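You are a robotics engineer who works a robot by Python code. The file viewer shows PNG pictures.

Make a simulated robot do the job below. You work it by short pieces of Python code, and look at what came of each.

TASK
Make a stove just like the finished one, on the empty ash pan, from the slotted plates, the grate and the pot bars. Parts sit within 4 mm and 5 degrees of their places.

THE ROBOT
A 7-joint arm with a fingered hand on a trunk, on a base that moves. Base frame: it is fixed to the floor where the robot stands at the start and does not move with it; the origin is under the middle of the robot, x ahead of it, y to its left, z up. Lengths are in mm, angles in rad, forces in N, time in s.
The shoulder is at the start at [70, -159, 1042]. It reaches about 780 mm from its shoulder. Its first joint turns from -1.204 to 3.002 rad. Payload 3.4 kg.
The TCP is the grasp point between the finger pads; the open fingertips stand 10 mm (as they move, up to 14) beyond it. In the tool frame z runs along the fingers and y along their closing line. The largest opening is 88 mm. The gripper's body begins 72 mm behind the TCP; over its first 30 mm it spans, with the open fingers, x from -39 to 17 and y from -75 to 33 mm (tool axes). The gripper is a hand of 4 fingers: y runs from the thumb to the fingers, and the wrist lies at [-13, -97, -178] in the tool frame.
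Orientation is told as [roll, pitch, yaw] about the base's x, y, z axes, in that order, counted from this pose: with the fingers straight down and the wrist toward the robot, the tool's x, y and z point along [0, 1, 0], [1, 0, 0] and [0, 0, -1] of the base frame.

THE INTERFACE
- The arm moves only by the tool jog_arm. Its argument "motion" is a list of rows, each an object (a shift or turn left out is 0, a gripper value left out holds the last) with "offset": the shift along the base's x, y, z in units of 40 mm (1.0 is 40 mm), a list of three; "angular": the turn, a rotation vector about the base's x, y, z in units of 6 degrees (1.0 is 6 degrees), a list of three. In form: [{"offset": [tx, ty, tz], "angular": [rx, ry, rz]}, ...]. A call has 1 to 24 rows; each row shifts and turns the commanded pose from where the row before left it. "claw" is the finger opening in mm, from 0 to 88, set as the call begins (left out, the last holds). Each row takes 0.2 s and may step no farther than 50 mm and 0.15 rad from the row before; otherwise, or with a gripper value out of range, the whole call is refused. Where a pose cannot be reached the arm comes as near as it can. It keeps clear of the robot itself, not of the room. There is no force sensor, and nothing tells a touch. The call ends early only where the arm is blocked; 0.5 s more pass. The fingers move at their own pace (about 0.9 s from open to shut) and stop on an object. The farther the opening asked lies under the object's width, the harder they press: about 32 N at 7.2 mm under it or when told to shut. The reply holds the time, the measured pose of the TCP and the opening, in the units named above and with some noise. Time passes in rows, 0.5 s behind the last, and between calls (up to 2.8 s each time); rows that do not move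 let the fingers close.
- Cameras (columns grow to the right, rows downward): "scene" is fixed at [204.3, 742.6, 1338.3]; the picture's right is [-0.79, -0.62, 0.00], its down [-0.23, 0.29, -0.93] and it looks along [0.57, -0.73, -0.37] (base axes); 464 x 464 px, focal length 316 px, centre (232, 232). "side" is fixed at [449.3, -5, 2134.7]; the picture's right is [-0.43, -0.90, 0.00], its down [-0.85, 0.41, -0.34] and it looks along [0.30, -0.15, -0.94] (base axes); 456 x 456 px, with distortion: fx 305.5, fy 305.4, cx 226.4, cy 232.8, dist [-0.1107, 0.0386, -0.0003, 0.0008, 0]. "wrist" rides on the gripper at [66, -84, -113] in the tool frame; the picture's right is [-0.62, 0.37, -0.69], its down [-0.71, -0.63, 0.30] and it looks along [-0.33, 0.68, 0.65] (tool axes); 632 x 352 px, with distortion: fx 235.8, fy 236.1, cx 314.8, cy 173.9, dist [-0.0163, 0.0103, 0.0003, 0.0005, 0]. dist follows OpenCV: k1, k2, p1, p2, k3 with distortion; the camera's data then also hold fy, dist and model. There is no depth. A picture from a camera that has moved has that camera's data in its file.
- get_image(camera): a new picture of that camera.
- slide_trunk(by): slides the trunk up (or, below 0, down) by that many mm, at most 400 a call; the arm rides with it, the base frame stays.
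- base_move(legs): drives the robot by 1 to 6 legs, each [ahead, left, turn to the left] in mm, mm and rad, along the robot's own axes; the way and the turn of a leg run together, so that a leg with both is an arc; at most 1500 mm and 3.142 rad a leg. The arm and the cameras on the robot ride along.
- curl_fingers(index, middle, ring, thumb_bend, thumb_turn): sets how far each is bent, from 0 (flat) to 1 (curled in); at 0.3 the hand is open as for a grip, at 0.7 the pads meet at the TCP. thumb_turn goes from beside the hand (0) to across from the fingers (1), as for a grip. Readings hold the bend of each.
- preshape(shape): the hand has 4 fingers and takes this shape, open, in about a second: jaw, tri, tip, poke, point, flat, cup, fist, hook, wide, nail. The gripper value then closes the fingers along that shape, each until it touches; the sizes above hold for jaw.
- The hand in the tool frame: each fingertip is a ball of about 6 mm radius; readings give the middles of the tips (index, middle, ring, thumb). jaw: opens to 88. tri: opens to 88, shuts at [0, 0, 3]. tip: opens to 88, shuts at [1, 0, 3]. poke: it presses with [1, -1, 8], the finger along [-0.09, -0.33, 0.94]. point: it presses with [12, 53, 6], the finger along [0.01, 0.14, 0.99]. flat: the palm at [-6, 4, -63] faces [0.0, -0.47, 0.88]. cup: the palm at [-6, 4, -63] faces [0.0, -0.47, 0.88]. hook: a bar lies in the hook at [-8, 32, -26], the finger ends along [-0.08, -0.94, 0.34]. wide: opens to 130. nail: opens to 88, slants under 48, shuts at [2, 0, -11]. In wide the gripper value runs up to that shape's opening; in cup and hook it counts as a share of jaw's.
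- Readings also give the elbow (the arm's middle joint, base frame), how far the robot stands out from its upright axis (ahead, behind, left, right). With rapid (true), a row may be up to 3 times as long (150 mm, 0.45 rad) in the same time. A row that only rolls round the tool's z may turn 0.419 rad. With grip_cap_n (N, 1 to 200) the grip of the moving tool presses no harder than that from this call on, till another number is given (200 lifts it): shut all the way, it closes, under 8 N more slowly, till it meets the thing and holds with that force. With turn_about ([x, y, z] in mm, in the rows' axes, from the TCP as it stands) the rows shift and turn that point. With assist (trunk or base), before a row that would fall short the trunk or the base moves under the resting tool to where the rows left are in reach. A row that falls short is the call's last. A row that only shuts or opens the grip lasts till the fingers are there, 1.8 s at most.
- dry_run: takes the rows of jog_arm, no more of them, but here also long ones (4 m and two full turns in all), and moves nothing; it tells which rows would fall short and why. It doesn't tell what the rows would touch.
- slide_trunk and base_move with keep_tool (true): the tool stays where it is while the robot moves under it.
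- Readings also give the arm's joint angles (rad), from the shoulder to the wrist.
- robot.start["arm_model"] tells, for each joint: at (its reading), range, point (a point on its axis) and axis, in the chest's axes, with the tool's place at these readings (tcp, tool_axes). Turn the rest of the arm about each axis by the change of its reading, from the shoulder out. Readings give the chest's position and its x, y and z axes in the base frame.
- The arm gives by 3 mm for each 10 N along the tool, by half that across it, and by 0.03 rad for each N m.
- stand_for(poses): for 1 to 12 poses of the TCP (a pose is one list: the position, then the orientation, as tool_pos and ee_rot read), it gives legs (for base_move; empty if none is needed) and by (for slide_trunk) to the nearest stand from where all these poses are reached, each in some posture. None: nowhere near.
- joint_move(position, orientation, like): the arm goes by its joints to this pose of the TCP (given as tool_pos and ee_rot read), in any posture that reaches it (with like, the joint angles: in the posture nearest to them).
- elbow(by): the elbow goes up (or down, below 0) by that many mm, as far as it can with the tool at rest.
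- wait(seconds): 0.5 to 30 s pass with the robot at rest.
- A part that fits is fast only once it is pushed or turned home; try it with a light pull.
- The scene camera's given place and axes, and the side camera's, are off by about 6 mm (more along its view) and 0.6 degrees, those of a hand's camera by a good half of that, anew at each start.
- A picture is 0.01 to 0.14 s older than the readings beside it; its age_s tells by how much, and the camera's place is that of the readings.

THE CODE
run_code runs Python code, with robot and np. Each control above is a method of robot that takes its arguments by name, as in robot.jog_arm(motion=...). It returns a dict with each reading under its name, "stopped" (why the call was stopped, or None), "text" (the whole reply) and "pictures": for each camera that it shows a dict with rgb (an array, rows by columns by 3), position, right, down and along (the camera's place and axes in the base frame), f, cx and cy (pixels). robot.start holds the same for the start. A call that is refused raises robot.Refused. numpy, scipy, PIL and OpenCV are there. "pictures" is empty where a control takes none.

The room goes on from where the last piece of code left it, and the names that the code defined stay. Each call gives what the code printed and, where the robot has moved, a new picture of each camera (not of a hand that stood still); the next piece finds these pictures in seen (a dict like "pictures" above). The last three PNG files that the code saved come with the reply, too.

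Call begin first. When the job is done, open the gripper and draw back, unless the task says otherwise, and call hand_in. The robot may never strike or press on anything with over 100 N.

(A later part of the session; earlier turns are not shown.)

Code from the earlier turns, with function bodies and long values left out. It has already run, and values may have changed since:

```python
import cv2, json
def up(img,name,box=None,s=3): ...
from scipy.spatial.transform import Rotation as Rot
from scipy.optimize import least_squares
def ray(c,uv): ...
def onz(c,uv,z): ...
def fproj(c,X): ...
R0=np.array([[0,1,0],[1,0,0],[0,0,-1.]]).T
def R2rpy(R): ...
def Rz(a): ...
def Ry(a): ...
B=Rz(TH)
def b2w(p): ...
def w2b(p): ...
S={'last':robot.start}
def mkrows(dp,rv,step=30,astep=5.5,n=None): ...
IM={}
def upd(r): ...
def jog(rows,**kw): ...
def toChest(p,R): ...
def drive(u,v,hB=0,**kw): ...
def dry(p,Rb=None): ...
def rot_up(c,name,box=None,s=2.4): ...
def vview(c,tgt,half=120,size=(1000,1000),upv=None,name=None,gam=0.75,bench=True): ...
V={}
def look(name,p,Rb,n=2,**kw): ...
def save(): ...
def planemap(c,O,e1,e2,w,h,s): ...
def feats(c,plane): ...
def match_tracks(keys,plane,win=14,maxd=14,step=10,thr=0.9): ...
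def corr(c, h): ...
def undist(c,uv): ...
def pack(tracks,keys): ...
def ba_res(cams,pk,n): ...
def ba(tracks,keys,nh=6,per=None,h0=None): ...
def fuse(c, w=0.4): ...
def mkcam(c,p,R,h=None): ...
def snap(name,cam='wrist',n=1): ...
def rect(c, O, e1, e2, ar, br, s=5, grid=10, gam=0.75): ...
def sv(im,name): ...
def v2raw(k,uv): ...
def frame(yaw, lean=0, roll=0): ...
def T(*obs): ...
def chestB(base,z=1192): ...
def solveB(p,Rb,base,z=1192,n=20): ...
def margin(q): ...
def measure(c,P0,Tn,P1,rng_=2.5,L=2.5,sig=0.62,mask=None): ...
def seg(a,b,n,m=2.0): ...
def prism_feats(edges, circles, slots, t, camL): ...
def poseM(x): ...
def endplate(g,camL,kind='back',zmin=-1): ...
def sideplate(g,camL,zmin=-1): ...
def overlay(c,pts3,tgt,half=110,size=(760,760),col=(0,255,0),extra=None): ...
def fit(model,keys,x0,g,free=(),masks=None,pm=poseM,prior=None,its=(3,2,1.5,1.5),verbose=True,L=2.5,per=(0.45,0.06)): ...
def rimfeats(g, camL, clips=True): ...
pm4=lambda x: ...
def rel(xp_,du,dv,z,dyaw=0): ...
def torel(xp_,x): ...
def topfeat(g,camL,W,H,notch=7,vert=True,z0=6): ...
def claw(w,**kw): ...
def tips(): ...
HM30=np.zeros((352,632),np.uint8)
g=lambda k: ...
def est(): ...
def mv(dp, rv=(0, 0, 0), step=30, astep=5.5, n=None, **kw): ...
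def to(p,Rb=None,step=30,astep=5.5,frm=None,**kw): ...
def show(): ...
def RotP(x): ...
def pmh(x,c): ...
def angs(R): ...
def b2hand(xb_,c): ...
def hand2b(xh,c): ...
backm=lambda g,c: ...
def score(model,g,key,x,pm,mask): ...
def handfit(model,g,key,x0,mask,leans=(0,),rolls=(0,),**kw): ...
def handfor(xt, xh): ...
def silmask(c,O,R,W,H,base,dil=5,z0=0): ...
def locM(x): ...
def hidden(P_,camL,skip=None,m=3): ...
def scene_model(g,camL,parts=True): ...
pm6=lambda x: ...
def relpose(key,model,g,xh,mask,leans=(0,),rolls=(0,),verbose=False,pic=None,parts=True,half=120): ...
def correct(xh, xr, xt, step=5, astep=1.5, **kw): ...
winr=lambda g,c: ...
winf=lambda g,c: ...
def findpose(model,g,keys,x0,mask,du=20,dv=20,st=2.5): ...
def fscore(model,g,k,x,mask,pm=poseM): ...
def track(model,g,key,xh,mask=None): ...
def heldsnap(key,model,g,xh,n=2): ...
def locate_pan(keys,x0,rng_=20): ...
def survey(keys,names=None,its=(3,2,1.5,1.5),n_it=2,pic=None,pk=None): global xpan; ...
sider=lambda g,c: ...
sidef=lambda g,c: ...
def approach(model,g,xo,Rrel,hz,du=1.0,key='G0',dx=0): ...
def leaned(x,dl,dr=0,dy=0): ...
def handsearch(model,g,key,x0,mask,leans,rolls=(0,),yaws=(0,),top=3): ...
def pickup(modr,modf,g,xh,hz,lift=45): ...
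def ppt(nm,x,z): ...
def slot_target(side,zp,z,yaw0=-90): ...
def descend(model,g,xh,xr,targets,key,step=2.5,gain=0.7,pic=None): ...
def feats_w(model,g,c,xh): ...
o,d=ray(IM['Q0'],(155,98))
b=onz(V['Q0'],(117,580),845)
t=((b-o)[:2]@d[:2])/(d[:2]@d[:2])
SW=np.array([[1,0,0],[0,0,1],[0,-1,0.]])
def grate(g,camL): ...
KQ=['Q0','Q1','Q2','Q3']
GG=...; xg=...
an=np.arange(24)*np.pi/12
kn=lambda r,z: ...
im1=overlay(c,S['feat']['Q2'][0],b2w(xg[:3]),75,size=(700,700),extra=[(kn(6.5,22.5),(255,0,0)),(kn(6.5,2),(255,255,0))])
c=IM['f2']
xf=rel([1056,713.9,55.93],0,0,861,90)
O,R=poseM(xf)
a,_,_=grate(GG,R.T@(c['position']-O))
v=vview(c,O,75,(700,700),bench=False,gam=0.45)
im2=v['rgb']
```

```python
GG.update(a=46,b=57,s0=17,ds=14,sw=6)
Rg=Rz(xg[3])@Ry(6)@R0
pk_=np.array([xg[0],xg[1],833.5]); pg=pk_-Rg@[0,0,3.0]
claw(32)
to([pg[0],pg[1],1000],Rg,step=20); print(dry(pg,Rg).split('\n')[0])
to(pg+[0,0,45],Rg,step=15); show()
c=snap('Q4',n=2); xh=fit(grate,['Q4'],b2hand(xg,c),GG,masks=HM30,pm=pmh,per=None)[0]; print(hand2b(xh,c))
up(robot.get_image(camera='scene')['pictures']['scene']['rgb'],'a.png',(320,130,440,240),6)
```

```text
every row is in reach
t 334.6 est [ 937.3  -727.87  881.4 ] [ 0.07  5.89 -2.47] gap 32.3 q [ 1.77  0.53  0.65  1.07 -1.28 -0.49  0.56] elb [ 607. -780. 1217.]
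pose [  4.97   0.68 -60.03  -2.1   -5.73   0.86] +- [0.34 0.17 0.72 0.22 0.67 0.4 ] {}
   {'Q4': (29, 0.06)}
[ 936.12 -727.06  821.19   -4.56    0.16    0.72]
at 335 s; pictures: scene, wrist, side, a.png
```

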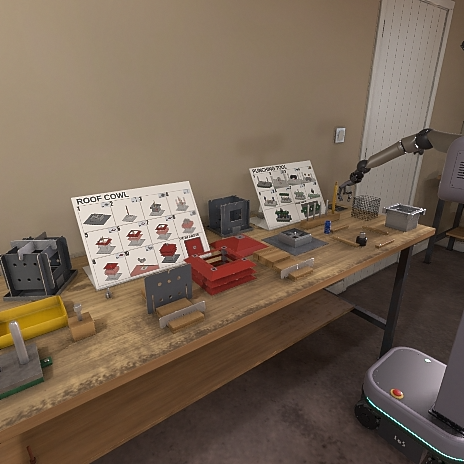

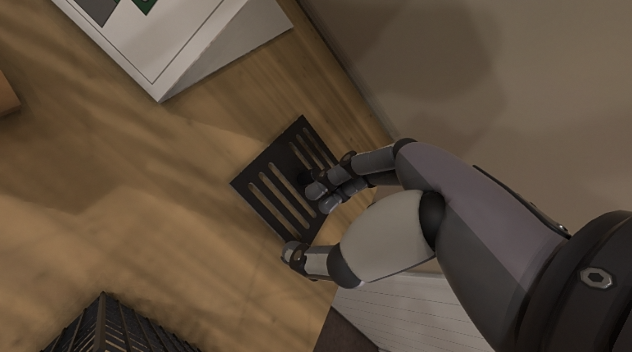

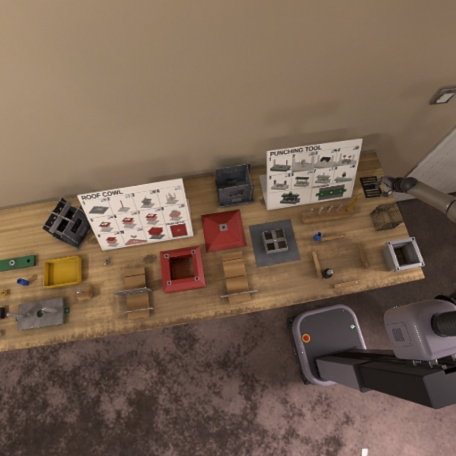

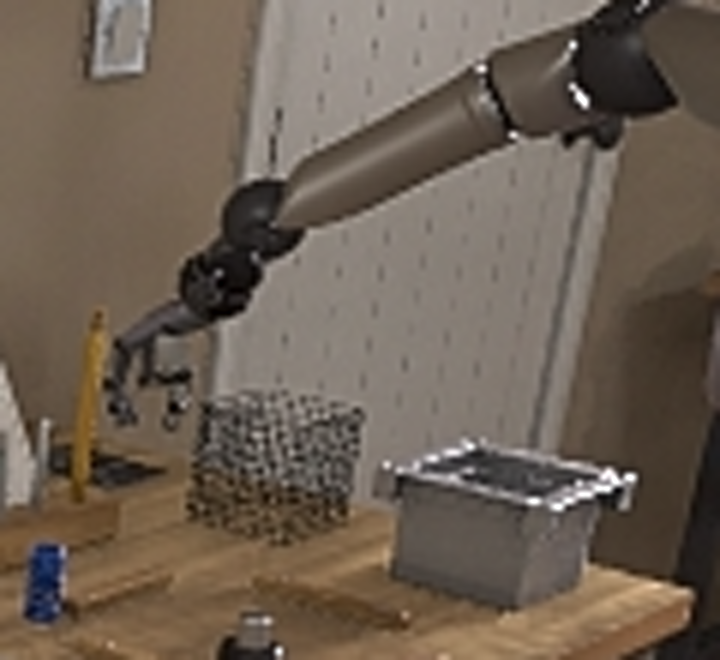

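```python
to(pg+[0,0,15],Rg,step=6); to(pg,Rg,step=4); show()
c=snap('Q5',n=2); xh=fit(grate,['Q5'],b2hand(xg,c),GG,masks=HM30,pm=pmh,per=None,prior=[1,1,1,.2,.2,.2],its=(2,1.5))[0]; print(hand2b(xh,c), 'knob in hand',xh[:3]+RotP(xh)@[0,0,14])
im1=overlay(c,S['feat']['Q5'][0],b2w(xg[:3]),75,size=(700,700))
im2=cv2.resize(robot.get_image(camera='scene')['pictures']['scene']['rgb'][140:240,320:420],None,fx=7,fy=7,interpolation=cv2.INTER_CUBIC)
sv(np.hstack([im1,im2]),'a.png')
```

```text
t 337.1 est [ 936.21 -728.05  835.99] [ 0.18  6.1  -1.97] gap 32.3 q [ 1.64  0.49  0.67  0.96 -1.24 -0.43  0.51] elb [ 616. -771. 1184.]
pose [  2.49   1.59 -15.83  -0.44  -6.09  -0.05] +- [0.27 0.23 0.44 0.18 0.19 0.2 ] {}
   {'Q5': (9, 0.24)}
[ 937.07 -726.44  819.99   -2.43    0.01    0.08] knob in hand [ 1.01  1.62 -1.91]
at 337 s; pictures: scene, wrist, side, a.png
```

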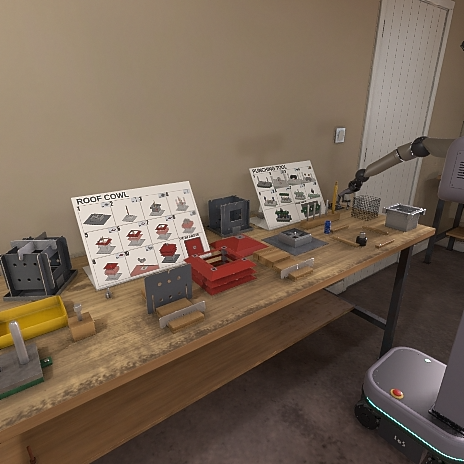

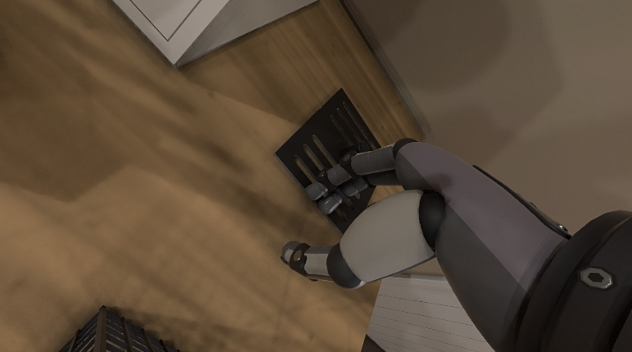

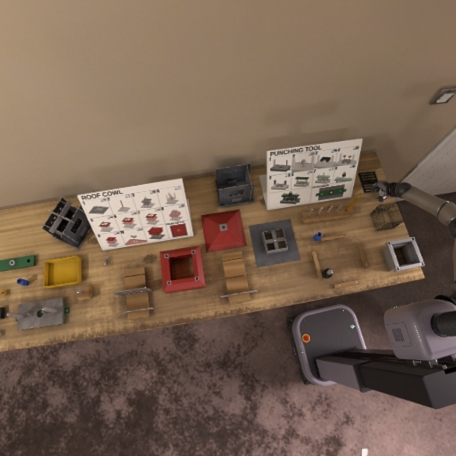

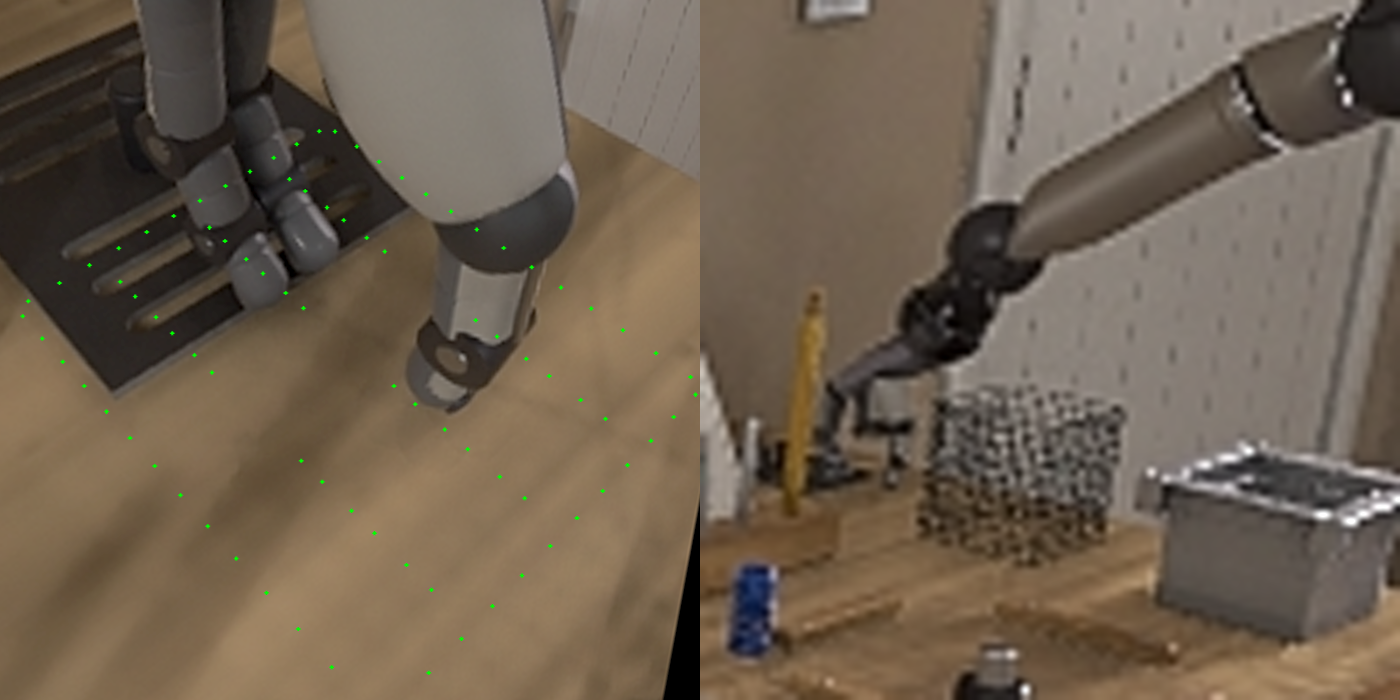

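```python
mv([0,0,60],step=8); to([940,-735,1000],Rz(0)@R0,step=15); show()
c=snap('Q6',n=2); upd(robot.wait(seconds=2)); c2=snap('Q7',n=2)
ims=[rect(IM[k],b2w([0,0,821.5]),b2w([0,-1,0]),b2w([1,0,0]),(600,840),(830,1180),1.65,grid=50) for k in ['Q1','Q4','Q5','Q7']]
sv(np.hstack(ims),'a.png')
print(np.abs(c['rgb'].astype(int)-c2['rgb']).max(),np.abs(c['rgb'].astype(int)-c2['rgb']).mean())
```

```text
t 341.1 est [ 939.79 -734.59 1001.  ] [-0.25 -0.13 -0.4 ] gap 32.3 q [ 2.08  0.64  0.62  1.29 -1.33 -0.55  0.58] elb [ 575. -806. 1285.]
83 2.8986068157844267
at 343 s; pictures: scene, wrist, side, a.png
```

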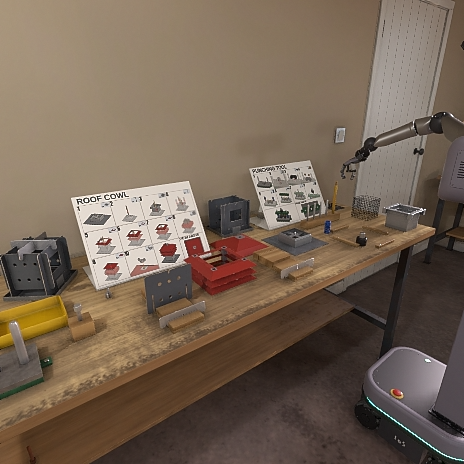

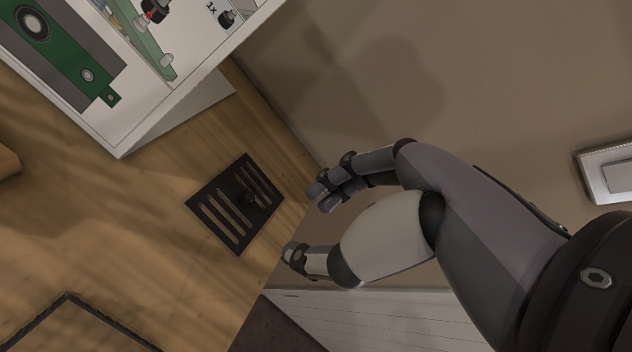

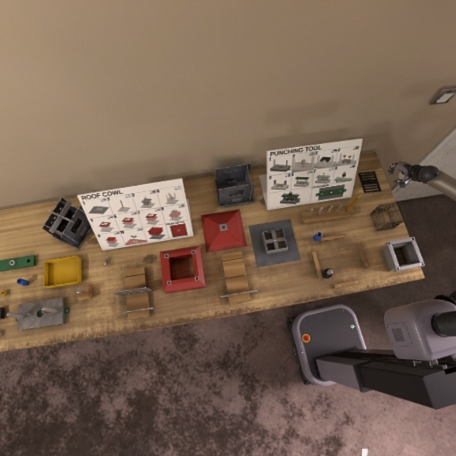

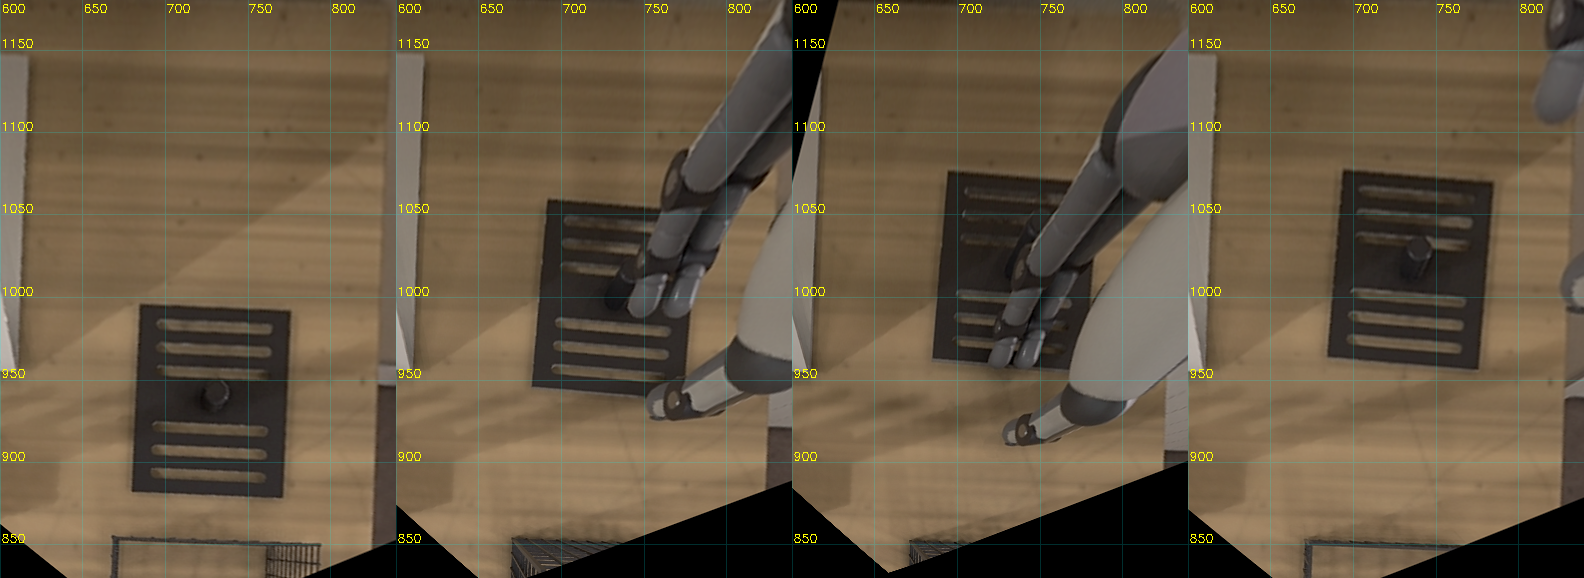

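```python
for k in ['Q6','Q7']:
    x=findpose(grate,GG,[k],[1017,-734,819.6,-5,0,0],HM30,du=6,dv=6,st=2)
    xg,_=fit(grate,[k],x,GG,masks=HM30,prior=[5,5,.3,3,.1,.1],its=(2.5,2,1.5))
to([900,-720,1100],R0,step=20)
r=drive(280,-440); r=drive(385,-440); show()
look('Q8',[1000,-760,1020],Rz(10)@R0)
look('Q9',[1015,-735,960],Rz(-5)@Ry(6)@R0)
x=findpose(grate,GG,['Q8','Q9'],xg,HM30,du=16,dv=16,st=2)
xg,_=fit(grate,['Q8','Q9'],x,GG,masks=HM30,prior=[5,5,.3,3,.1,.1],its=(2.5,2,1.5))
sv(np.hstack([overlay(S['cam'][k],S['feat'][k][0],b2w(xg[:3]),90,size=(550,550)) for k in ['Q8','Q9']]),'a.png')
```

```text
[[85.5, 0.0, 0.0], [84.9, 0.0, -2.0], [80.3, 0.0, 2.0]]
pose [1016.21 -734.63  819.72   -4.85   -0.03    0.01] +- [0.55 0.57 0.27 0.12 0.09 0.1 ] {}
   {'Q6': (86, 0.01)}
[[85.6, 0.0, 0.0], [84.8, 0.0, -2.0], [81.4, 0.0, 2.0]]
pose [1016.28 -734.48  819.74   -4.86   -0.02    0.01] +- [0.55 0.57 0.27 0.12 0.09 0.1 ] {}
   {'Q7': (85, 0.02)}
t 348.2 est [ 996.78 -664.4  1098.37] [0.1  0.18 0.15] gap 32.3 q [ 2.36  0.73  0.64  1.49 -1.32 -0.76  0.59] elb [ 626. -772. 1331.]
t 351.0 tcp [ 764.5 -996.8 1020.1] bench [1000.43 -759.74 1020.1 ] rpyB [ 0.29  0.06 10.2 ] gap 32.3 
 q [ 2.11  0.93  0.72  1.29 -1.13 -0.65 -0.02] elbowB [ 619.57 -810.64 1268.4 ] base [253.2, -521.9, -0.264] chest z 1191.9
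t 353.4 tcp [ 783.5 -977.4  961.1] bench [1013.64 -736.01  961.1 ] rpyB [-0.17  5.67 -5.15] gap 32.3 
 q [ 2.01  0.71  0.59  1.21 -1.23 -0.59  0.46] elbowB [ 667.1  -767.26 1264.5 ] base [253.2, -521.9, -0.264] chest z 1191.9
[[166.4, 0.0, 0.0], [164.6, 0.0, 2.0], [149.8, 0.0, -2.0]]
pose [1016.51 -733.98  819.58   -4.79    0.02   -0.01] +- [0.38 0.39 0.24 0.07 0.09 0.09] {}
   {'Q8': (87, 0.06), 'Q9': (88, 0.09)}
at 353 s; pictures: scene, wrist, side, a.png
```

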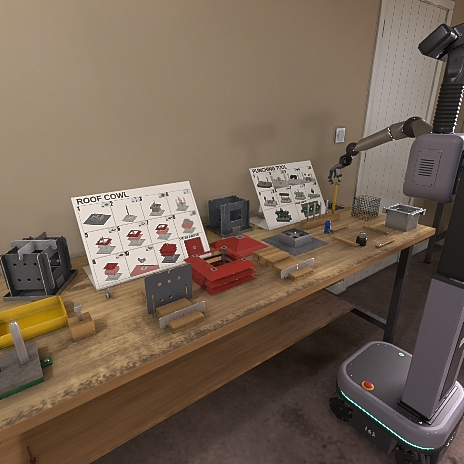

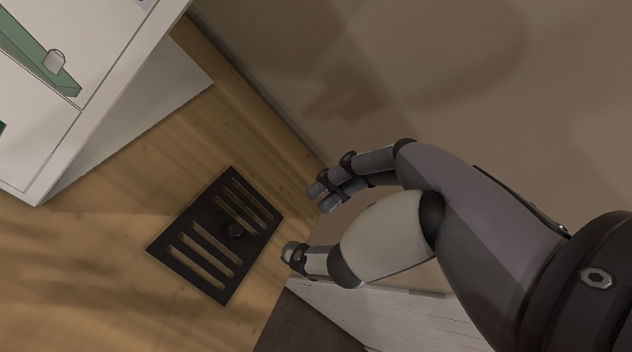

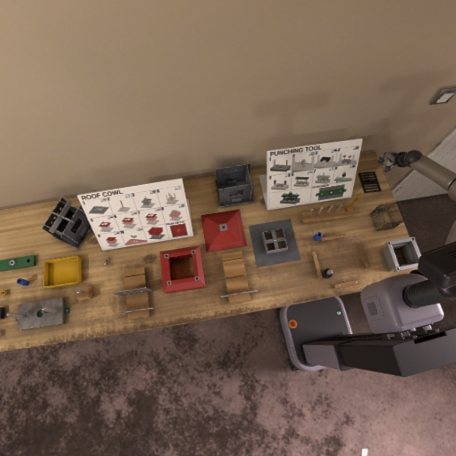

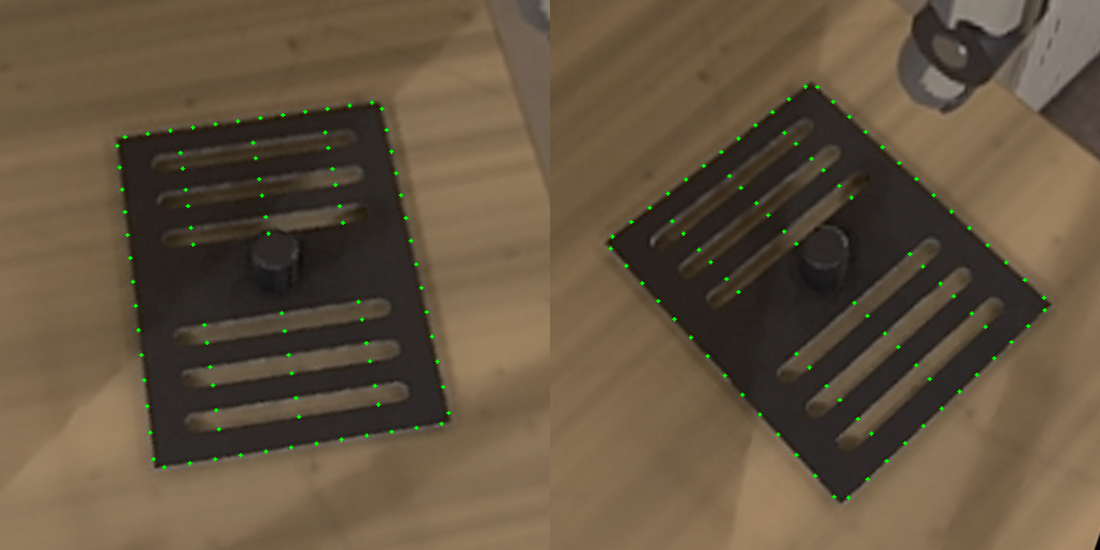

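```python
Rg=Rz(xg[3])@Ry(3)@R0
pg=np.array([xg[0],xg[1],833.0])-Rg@[0,0,3.0]
for dz in [70,30,0]:
    to(pg+[0,0,dz],Rg,step=12 if dz else 5); c=snap('Q10',n=2)
    xh=fit(grate,['Q10'],b2hand(xg,c),GG,masks=HM30,pm=pmh,per=None,prior=[2,2,1,.5,.2,.2],its=(2.5,1.5),verbose=False)[0]
    s_=score(grate,GG,'Q10',xh,pmh,HM30); print(dz,s_,hand2b(xh,c),'knob in hand',xh[:3]+RotP(xh)@[0,0,13.5])
    if s_<35: print('not there'); break
show()
sv(overlay(c,S['feat']['Q10'][0],b2w(xg[:3]),75,size=(700,700)),'a.png')
```

```text
70 79.05655203987422 [1016.79 -734.13  820.21   -4.83    0.11   -0.09] knob in hand [  4.21  -0.26 -71.66]
30 66.05469027244236 [1016.32 -732.97  820.22   -4.67    0.12   -0.02] knob in hand [  0.89  -0.6  -31.93]
0 52.427402692410155 [1015.93 -733.1   820.3    -4.75    0.18   -0.01] knob in hand [ 0.06  0.9  -3.04]
t 358.0 est [1016.   -734.02  836.83] [ 0.28  2.84 -4.75] gap 32.3 q [ 1.69  0.62  0.56  1.06 -1.28 -0.29  0.55] elb [ 691. -748. 1198.]
at 358 s; pictures: scene, wrist, side, a.png
```

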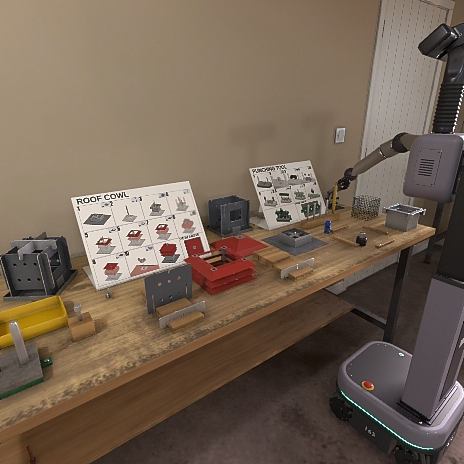

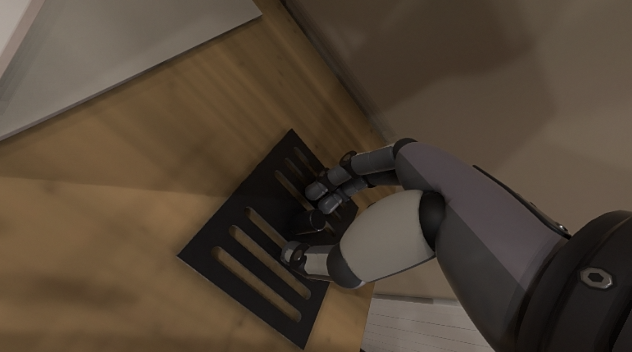

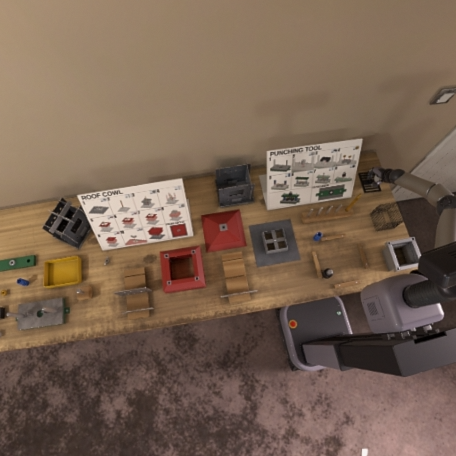

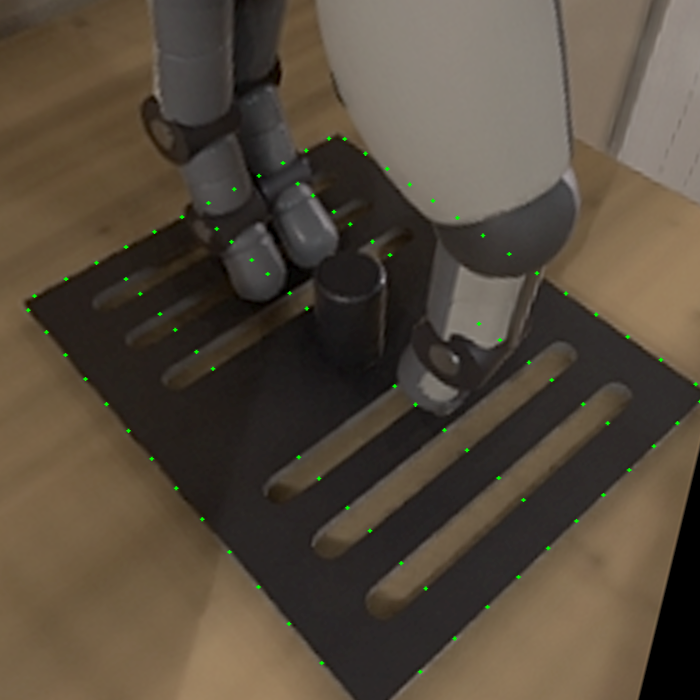

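```python
mv([0,0.8,-1])
claw(18,grip_cap_n=16); claw(0); tips()
HM14=np.zeros((352,632),np.uint8)
cv2.fillPoly(HM14,[np.array([(288,205),(303,186),(335,158),(395,132),(430,138),(480,158),(570,215),(632,200),(632,352),(490,352),(440,260),(350,272),(320,262),(285,248)])],255)
S['ref']=1e9
def gtrack(key,xh):
    c=snap(key,n=2)
    x=fit(grate,[key],xh,GG,masks=HM14,pm=pmh,per=None,its=(4,2.5,1.5,1.5),verbose=False)[0]; s_=score(grate,GG,key,x,pmh,HM14)
    if s_<0.75*S['ref']:
        x2=handsearch(grate,GG,key,xh,HM14,np.arange(-12,12.1,1.5),np.arange(-6,6.1,1.5),np.arange(-9,9.1,1.5)); s2=score(grate,GG,key,x2,pmh,HM14)
        if s2>s_: x,s_=x2,s2
    S['ref']=s_; print(key,'hand',x,round(s_,1),'bench',hand2b(x,c)); return x
xh=gtrack('Q11',xh)
mv([0,0,10],step=3); xh=gtrack('Q12',xh); tips()
c=IM['Q12']; sv(overlay(c,feats_w(grate,GG,c,xh),c['tp']-[0,0,15],80,size=(700,700)),'a.png')
```

```text
tri gap 5.7 bend [0.66, 0.69, 1.0, 0.66, 1.0] tips [[7.8, 8.8, 4.4], [-7.3, 7.0, 2.0], [-20.6, -4.1, -55.0], [-0.1, -10.3, 2.0]]
Q11 hand [  1.54   2.66 -14.65  -0.24  -2.24   0.31] 54.4 bench [1016.27 -731.35  820.83   -5.04    0.53    0.53]
Q12 hand [  1.27   1.66 -14.95   1.06   2.44   1.46] 49.5 bench [1016.34 -732.6   830.43   -3.71    5.21    1.86]
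tri gap 5.9 bend [0.66, 0.69, 1.0, 0.67, 1.0] tips [[7.1, 10.3, 4.1], [-8.3, 6.8, 3.4], [-20.9, -3.5, -56.0], [-0.4, -9.1, 2.0]]
at 363 s; pictures: scene, wrist, side, a.png
```

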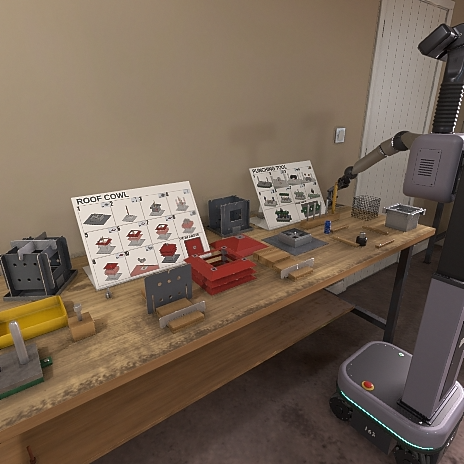

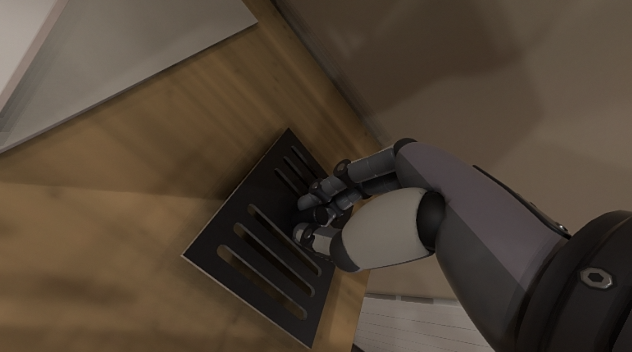

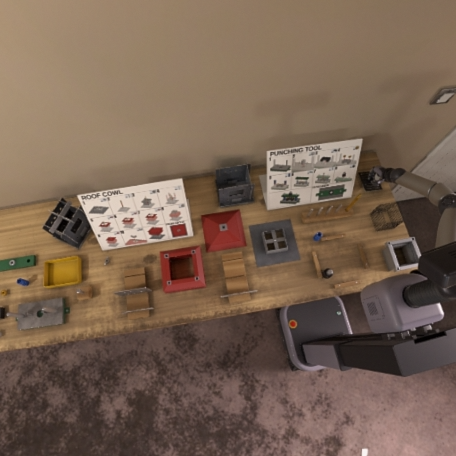

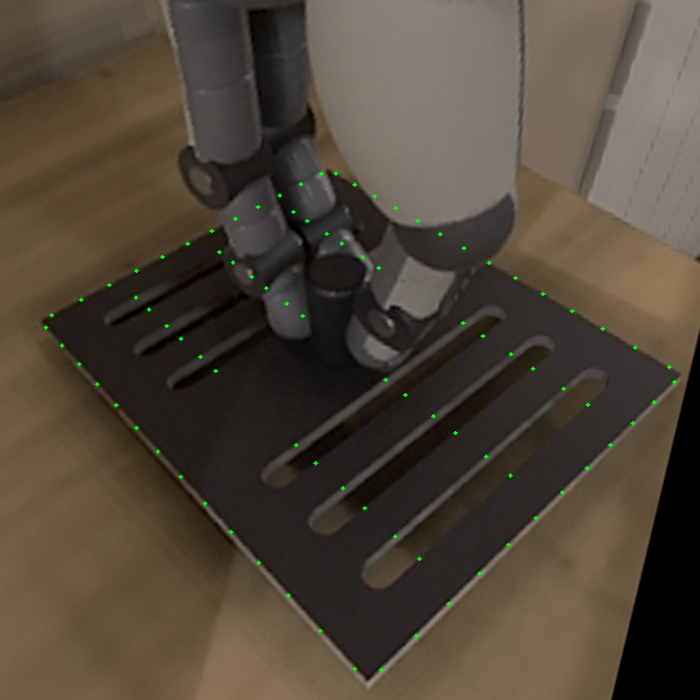

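```python
upd(robot.wait(seconds=3)); xh=gtrack('Q13',xh)
p,R=est(); to([p[0],p[1],900],Rz(-3)@Ry(-2)@R0,step=8,astep=1); xh=gtrack('Q14',xh)
to([1000,-735,1100],step=15); to([900,-660,1150],step=15); xh=gtrack('Q15',xh); tips(); show()
```

```text
Q13 hand [  1.15   1.82 -14.79   0.94   2.37   1.84] 48.8 bench [1016.26 -732.45  830.59   -3.73    5.16    2.16]
Q14 hand [  1.06   2.11 -14.84   0.11   2.84   2.68] 59.7 bench [1015.8  -730.98  886.22   -3.28    1.14    2.79]
Q15 hand [ -4.08   3.86 -10.02  13.27  18.12   5.82] 28.1 bench [ 896.53 -656.16 1139.52    9.7    16.22    5.12]
tri gap 4.1 bend [0.63, 0.71, 1.0, 0.68, 1.0] tips [[9.8, 11.2, 4.6], [-8.0, 3.5, 0.7], [-20.9, -3.5, -56.0], [-2.3, -5.3, -0.7]]
t 374.0 est [ 900.03 -660.19 1149.69] [-0.21 -2.   -3.36] gap 4.1 q [ 2.85  0.82  0.39  1.93 -1.4  -0.82  0.85] elb [ 538. -792. 1375.]
at 374 s; pictures: scene, wrist, side
```

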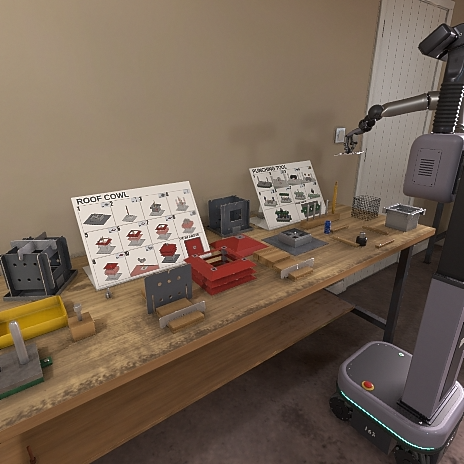

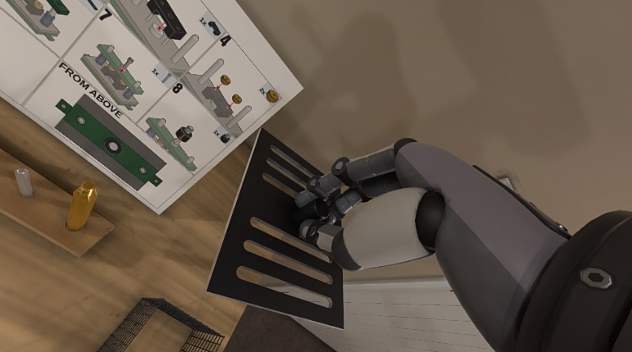

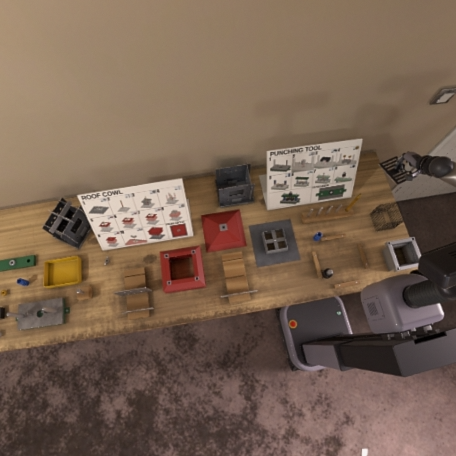

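```python
c=IM['Q15']; x0=np.array([1.06,2.11,-14.84,0.11,2.84,2.68])
x=handsearch(grate,GG,'Q15',x0,HM14,np.arange(0,36.1,2),np.arange(-12,12.1,3),np.arange(0,40.1,2.5),top=6)
print(x,score(grate,GG,'Q15',x,pmh,HM14),hand2b(x,c),'knob axis',[x[:3]+RotP(x)@[0,0,h] for h in (2,13,22.5)])
sv(overlay(c,feats_w(grate,GG,c,x),c['tp']-[0,0,10],80,size=(800,800)),'a.png'); xh=x
```

```text
[ -4.29   2.02 -13.52  12.04  21.06   4.73] 29.19394317971192 [ 896.33 -658.   1136.02    8.45   19.15    4.07] knob axis [array([ -3.56,   2.01, -11.66]), array([ 0.48,  1.94, -1.43]), array([3.97, 1.89, 7.41])]
at 374 s; pictures: a.png
```

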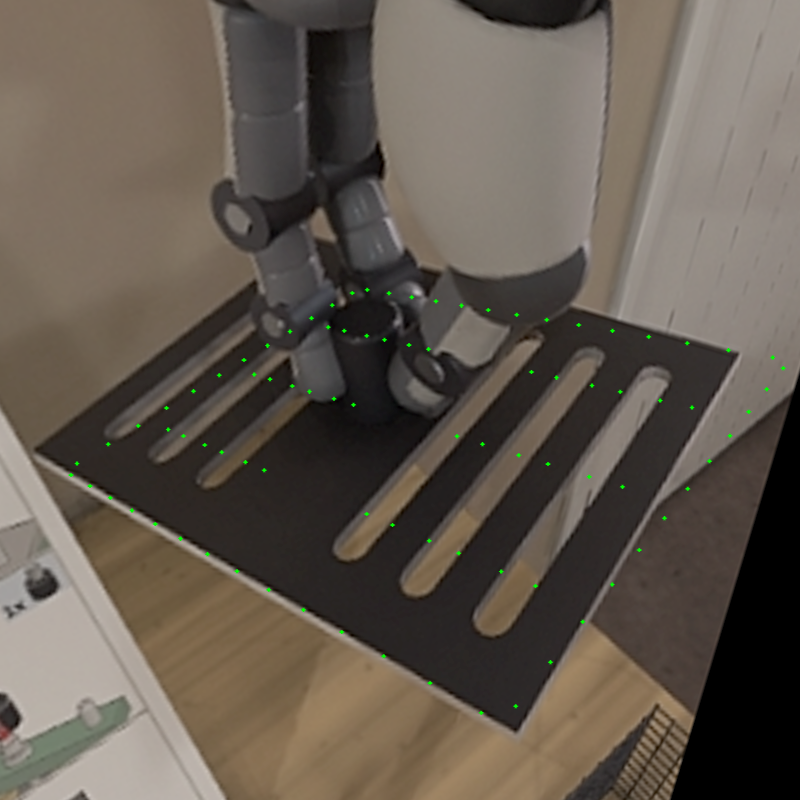

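```python
def cornerfit(c,obs,x0):
    def f(x):
        O,R=pmh(x,c); return np.concatenate([fproj(c,O+R@np.array(P_))[0]-uv for P_,uv in obs]+[(x[:3]-x0[:3])*0.05])
    return least_squares(f,x0).x
x=cornerfit(c,[((46,57,2),(207.5,291)),((-46,57,2),(344,327)),((46,-57,2),(261.5,128.5))],x0); print(x)
x=fit(grate,['Q15'],x,GG,masks=HM14,pm=pmh,per=None,its=(3,2,1.5))[0]
print(score(grate,GG,'Q15',x,pmh,HM14),hand2b(x,c),'knob axis',[x[:3]+RotP(x)@[0,0,h] for h in (2,13,22.5)]); xh=x
sv(overlay(c,feats_w(grate,GG,c,x),c['tp']-[0,0,10],80,size=(600,600)),'a.png')
```

```text
[  4.57   0.4  -16.72  16.8    9.57  -0.83]
pose [  3.09   2.   -14.84  16.5   10.33   0.43] +- [0.09 0.1  0.14 0.07 0.12 0.15] {}
   {'Q15': (61, 0.08)}
60.00330791403149 [ 903.75 -658.46 1134.96   13.01    8.47   -0.35] knob axis [array([  3.44,   2.09, -12.87]), array([ 5.36,  2.57, -2.05]), array([7.01, 2.98, 7.3 ])]
at 374 s; pictures: a.png
```

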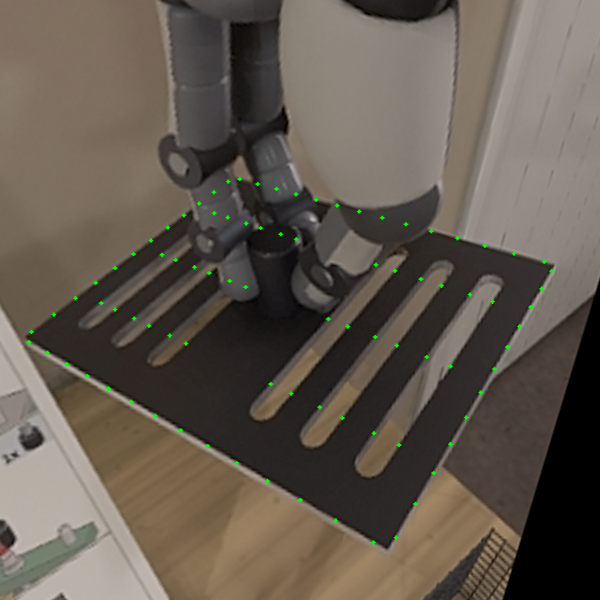

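```python
p,Rb=handfor([975,-730,1100,5,4,0],xh); print(p,np.degrees(R2rpy(Rb)))
p0,Rc=est()
rv=np.degrees(Rot.from_matrix(Rb@Rc.T).as_rotvec())
rows=mkrows(b2w(p-p0),np.radians(b2w(rv)),22,3)+mkrows([0,0,-235],[0,0,0],22)+mkrows([0,0,-15],[0,0,0],8)
jog(rows); S['ref']=60; xh=gtrack('Q16',xh); tips(); show()
```

```text
[ 969.95 -731.38 1114.36] [  1.39  -6.19 -11.52]
Q16 hand [  3.06   1.98 -14.81  15.4    9.08   2.15] 58.9 bench [ 974.78 -729.84  850.41    3.96    3.05    1.91]
tri gap 4.1 bend [0.63, 0.71, 1.0, 0.68, 1.0] tips [[9.1, 11.6, 3.9], [-9.1, 2.9, 1.7], [-20.9, -3.5, -56.0], [-2.7, -4.1, -0.2]]
t 378.1 est [ 969.85 -731.21  864.78] [  1.38  -5.88 -11.48] gap 4.1 q [ 1.88  0.84  0.54  1.54 -2.49 -0.45  1.73] elb [ 649. -798. 1227.]
at 378 s; pictures: scene, wrist, side
```

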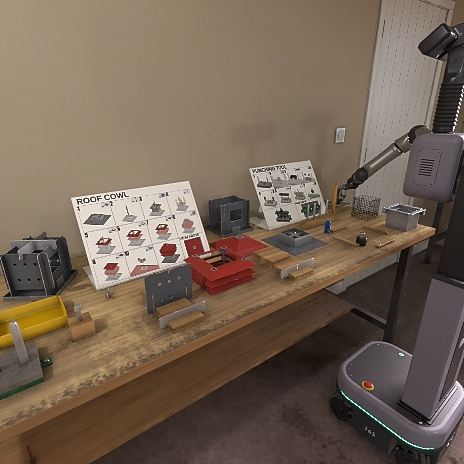

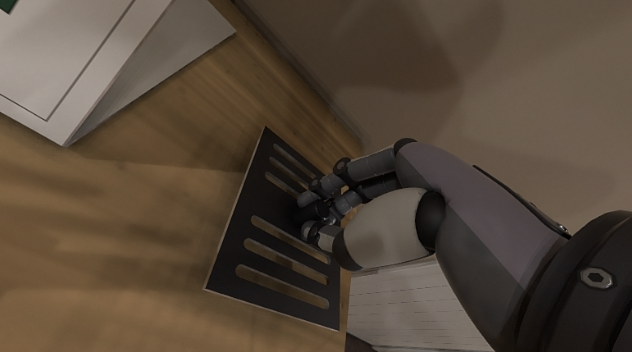

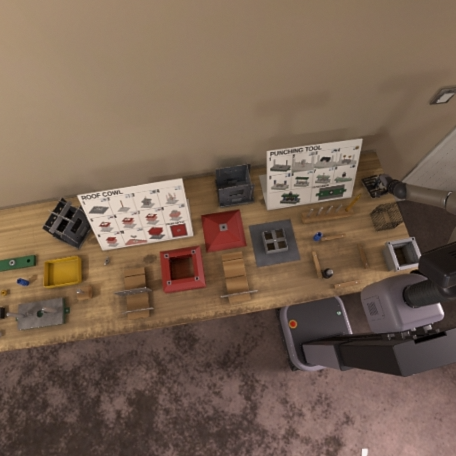

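```python
p,Rb=handfor([998,-730,828,3,1,0],xh); to(p,Rb,step=6,astep=1); xh=gtrack('Q17',xh)
zb=hand2b(xh,IM['Q17'])[2]; mv([0,0,819.8-zb],step=2); xh=gtrack('Q18',xh)
claw(30); tips(); mv([0,0,30],step=8)
to([995,-735,930],Rz(0)@R0,step=15,astep=2); c=snap('Q19',n=2)
x=findpose(grate,GG,['Q19'],[998,-730,819.6,3,0,0],HM30,du=8,dv=8,st=2)
xg,_=fit(grate,['Q19'],x,GG,masks=HM30,prior=[5,5,.3,3,.1,.1],its=(4,2.5,2,1.5))
```

```text
Q17 hand [  3.05   2.23 -14.9   18.73   9.95   2.1 ] 52.2 bench [ 998.33 -728.43  827.32    6.27    2.01   -0.4 ]
Q18 hand [  2.92   2.57 -14.53  17.51   8.34   2.7 ] 58.4 bench [ 998.   -728.54  820.45    5.05    0.21    0.3 ]
tri gap 29.6 bend [0.56, 0.56, 0.95, 0.57, 1.0] tips [[7.0, 21.2, 2.7], [-7.2, 20.2, 2.6], [-20.9, -6.6, -47.3], [0.4, -20.9, 3.7]]
[[79.6, 0.0, 2.0], [78.8, 0.0, 0.0], [72.5, 0.0, -2.0]]
pose [ 997.84 -728.75  819.81    4.93   -0.01    0.01] +- [0.5  0.51 0.26 0.09 0.09 0.09] {}
   {'Q19': (88, 0.09)}
at 387 s; pictures: scene, wrist, side
```

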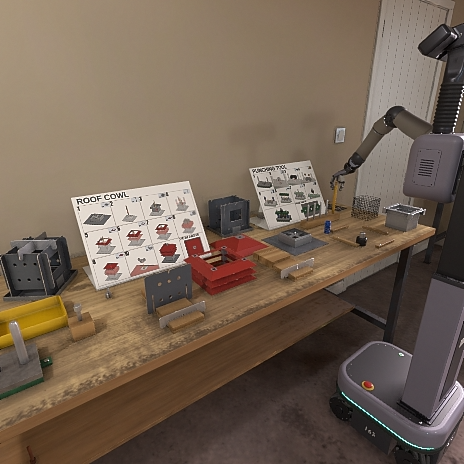

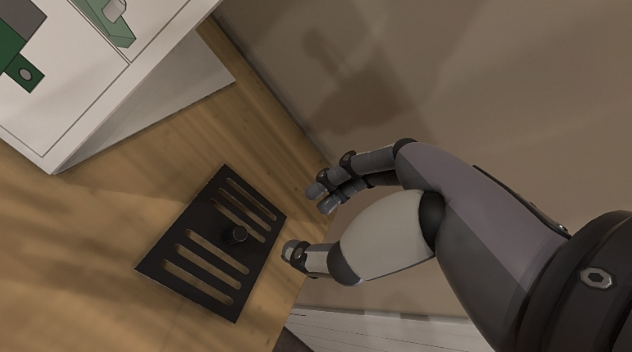

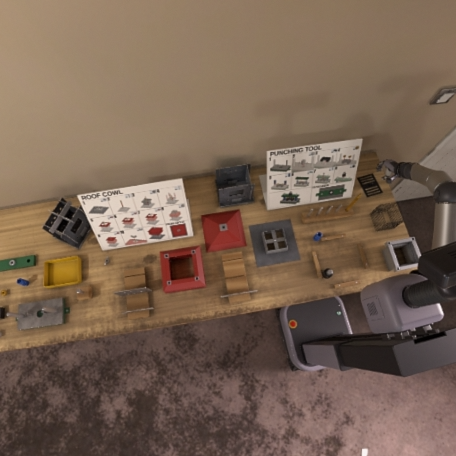

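```python
Rg=Rz(xg[3])@Ry(0)@R0
pg=np.array([xg[0]-1,xg[1],832.5])-Rg@[0,0,3.0]
for dz in [35,0]:
    to(pg+[0,0,dz],Rg,step=12 if dz else 5); c=snap('Q10',n=2)
    xh=fit(grate,['Q10'],b2hand(xg,c),GG,masks=HM30,pm=pmh,per=None,prior=[2,2,1,.5,.2,.2],its=(2.5,1.5),verbose=False)[0]
    s_=score(grate,GG,'Q10',xh,pmh,HM30); kn_=xh[:3]+RotP(xh)@[0,0,13]; print(dz,s_,hand2b(xh,c),'knob in hand',kn_)
    assert s_>35
mv(Rz(xg[3])@[kn_[0]-1,kn_[1],0])
claw(14,grip_cap_n=200); tips(); claw(6); tips(); S['ref']=55; xh=gtrack('Q11',xh)
mv([0,0,9],step=3); xh=gtrack('Q12',xh); tips()
```

```text
35 68.72106285444345 [ 998.86 -728.45  819.94    4.98    0.05    0.01] knob in hand [  1.09  -0.6  -36.13]
0 51.05777529894637 [ 998.06 -728.04  820.71    5.06    0.08    0.15] knob in hand [ 2.04  1.18 -3.11]
tri gap 12.1 bend [0.68, 0.66, 0.98, 0.65, 1.0] tips [[7.5, 8.8, 1.9], [-8.2, 11.0, 3.1], [-21.4, -6.0, -51.5], [-0.6, -9.2, 1.4]]
tri gap 9.4 bend [0.7, 0.66, 1.0, 0.65, 1.0] tips [[7.0, 7.7, 2.1], [-7.6, 10.7, 3.3], [-22.0, -3.7, -54.7], [0.8, -8.1, 1.3]]
Q11 hand [  2.24  -0.05 -15.61  -0.77   0.53   0.52] 56.6 bench [ 999.14 -728.19  820.35    4.21    0.36    0.18]
Q12 hand [  1.22  -0.18 -16.27   0.79   2.96   3.25] 53.9 bench [ 998.84 -728.64  829.34    5.84    2.94    3.02]
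tri gap 8.9 bend [0.7, 0.66, 1.0, 0.66, 1.0] tips [[7.1, 8.5, 1.5], [-6.0, 10.7, 2.6], [-22.0, -3.7, -54.7], [0.8, -8.1, 1.3]]
at 395 s; pictures: scene, wrist, side
```

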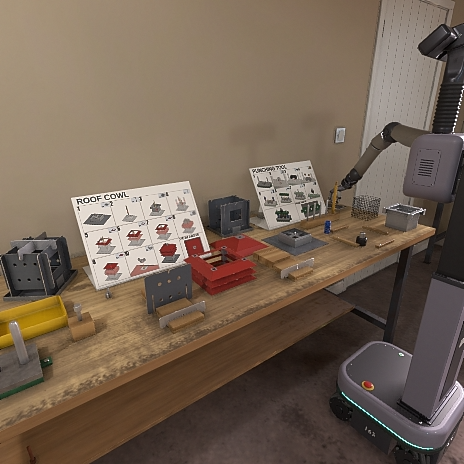

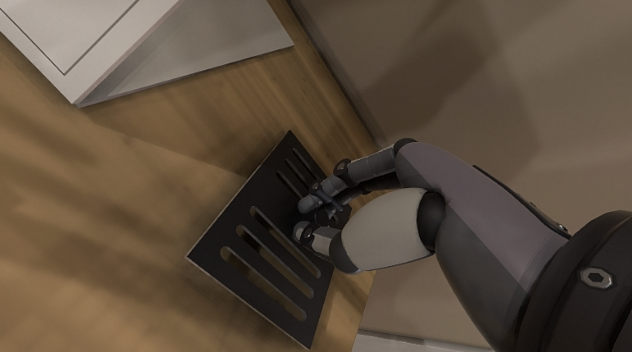

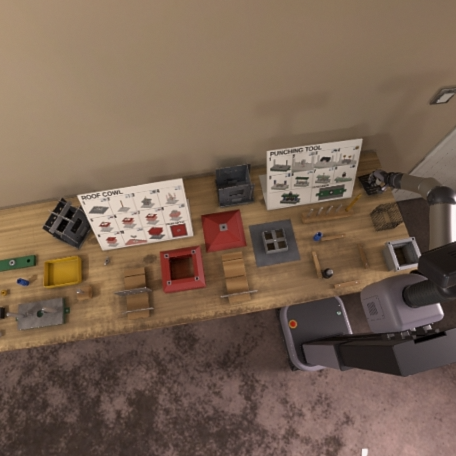

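```python
for i in range(3):
    rows=[]
    for d in [(20,0,5),(0,-15,0),(-20,0,0),(0,15,-5)]*2: rows+=mkrows(b2w(d),[0,0,0],n=1)
    jog(rows); upd(robot.wait(seconds=7)); xh=gtrack('Q13',xh); tips()
```

```text
Q13 hand [ -0.44  -2.17 -18.97  -2.97   2.53   2.03] 51.2 bench [ 996.84 -730.25  825.45    2.13    2.4     1.83]
tri gap 6.9 bend [0.7, 0.65, 1.0, 0.67, 1.0] tips [[7.1, 7.4, 3.2], [-6.5, 10.9, 3.7], [-21.1, -3.8, -53.3], [-0.2, -10.5, 2.5]]
Q13 hand [  1.83  -1.56 -17.55  -3.52  -5.87   4.11] 20.2 bench [1000.43 -729.05  831.5     1.64   -6.29    3.93]
tri gap 7.8 bend [0.71, 0.69, 1.0, 0.67, 1.0] tips [[6.9, 6.0, 2.4], [-7.0, 7.9, 1.6], [-21.0, -4.7, -52.5], [1.3, -6.4, 2.0]]
Q13 hand [ -0.51  -3.81 -18.     5.57   6.23  -0.95] 10.2 bench [ 996.27 -731.57  827.09   10.66    6.01   -1.12]
tri gap 6.7 bend [0.68, 0.68, 0.95, 0.67, 1.0] tips [[8.8, 8.8, 2.6], [-8.0, 9.6, 3.3], [-21.2, -6.1, -45.9], [-0.8, -10.1, 2.3]]
at 423 s; pictures: scene, wrist, side
```

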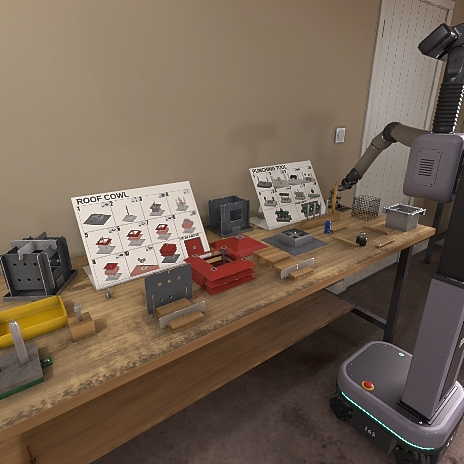

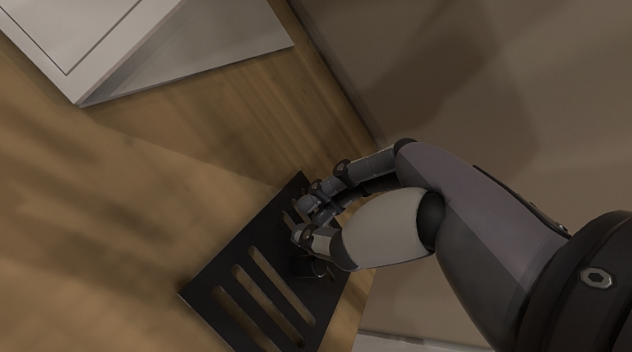

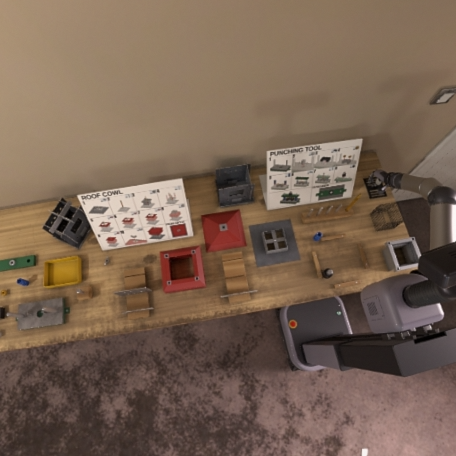

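```python
mv([0,0,40],step=8); to([990,-745,930],Rz(0)@R0,step=15,astep=2)
upd(robot.preshape(shape='tip')); tips(); claw(0,grip_cap_n=20); tips(); claw(30); tips()
c=snap('Q20',n=2)
best=None
for yw in [-10,-5,0,5,10,15]:
    x=findpose(grate,GG,['Q20'],[990,-745,819.6,yw,0,0],HM30,du=24,dv=24,st=3)
    s_=fscore(grate,GG,'Q20',x,HM30)
    if best is None or s_>best[0]: best=(s_,x)
xg,_=fit(grate,['Q20'],best[1],GG,masks=HM30,prior=[5,5,.3,3,.1,.1],its=(4,2.5,2,1.5))
sv(overlay(S['cam']['Q20'],S['feat']['Q20'][0],b2w(xg[:3]),110,size=(600,600)),'a.png')
```

```text
tip gap 83.2 bend [0.3, 0.92, 0.95, 0.34, 0.97] tips [[0.6, 48.4, 1.8], [-7.1, -3.5, -37.3], [-21.2, -6.1, -45.9], [0.0, -49.6, 2.2]]
tip gap 0.2 bend [0.71, 0.95, 0.97, 0.7, 1.0] tips [[3.0, 1.2, 2.6], [-6.3, -3.0, -43.5], [-21.4, -5.6, -48.3], [-2.3, -4.4, 2.1]]
tip gap 27.6 bend [0.56, 0.93, 0.95, 0.58, 1.0] tips [[-0.1, 21.3, 2.9], [-7.3, -2.7, -40.6], [-20.5, -5.7, -47.5], [-0.4, -22.0, 2.7]]
[[46.4, -12.0, -6.0], [45.1, -9.0, -6.0], [43.2, -6.0, -3.0]]
[[73.2, -9.0, -6.0], [69.8, -9.0, -3.0], [58.3, -9.0, -9.0]]
[[62.1, -9.0, -3.0], [61.8, -9.0, -6.0], [52.3, -9.0, -9.0]]
[[41.7, -12.0, -3.0], [40.2, -12.0, 0.0], [40.1, -6.0, -3.0]]
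[[34.4, -3.0, -9.0], [34.2, -15.0, -3.0], [34.0, -15.0, -9.0]]
[[28.8, -15.0, -6.0], [28.5, -15.0, -9.0], [28.5, -15.0, -15.0]]
pose [ 981.69 -750.07  819.68   -3.57    0.01   -0.02] +- [0.5  0.51 0.26 0.09 0.09 0.09] {}
   {'Q20': (84, 0.08)}
at 432 s; pictures: scene, wrist, side, a.png
```

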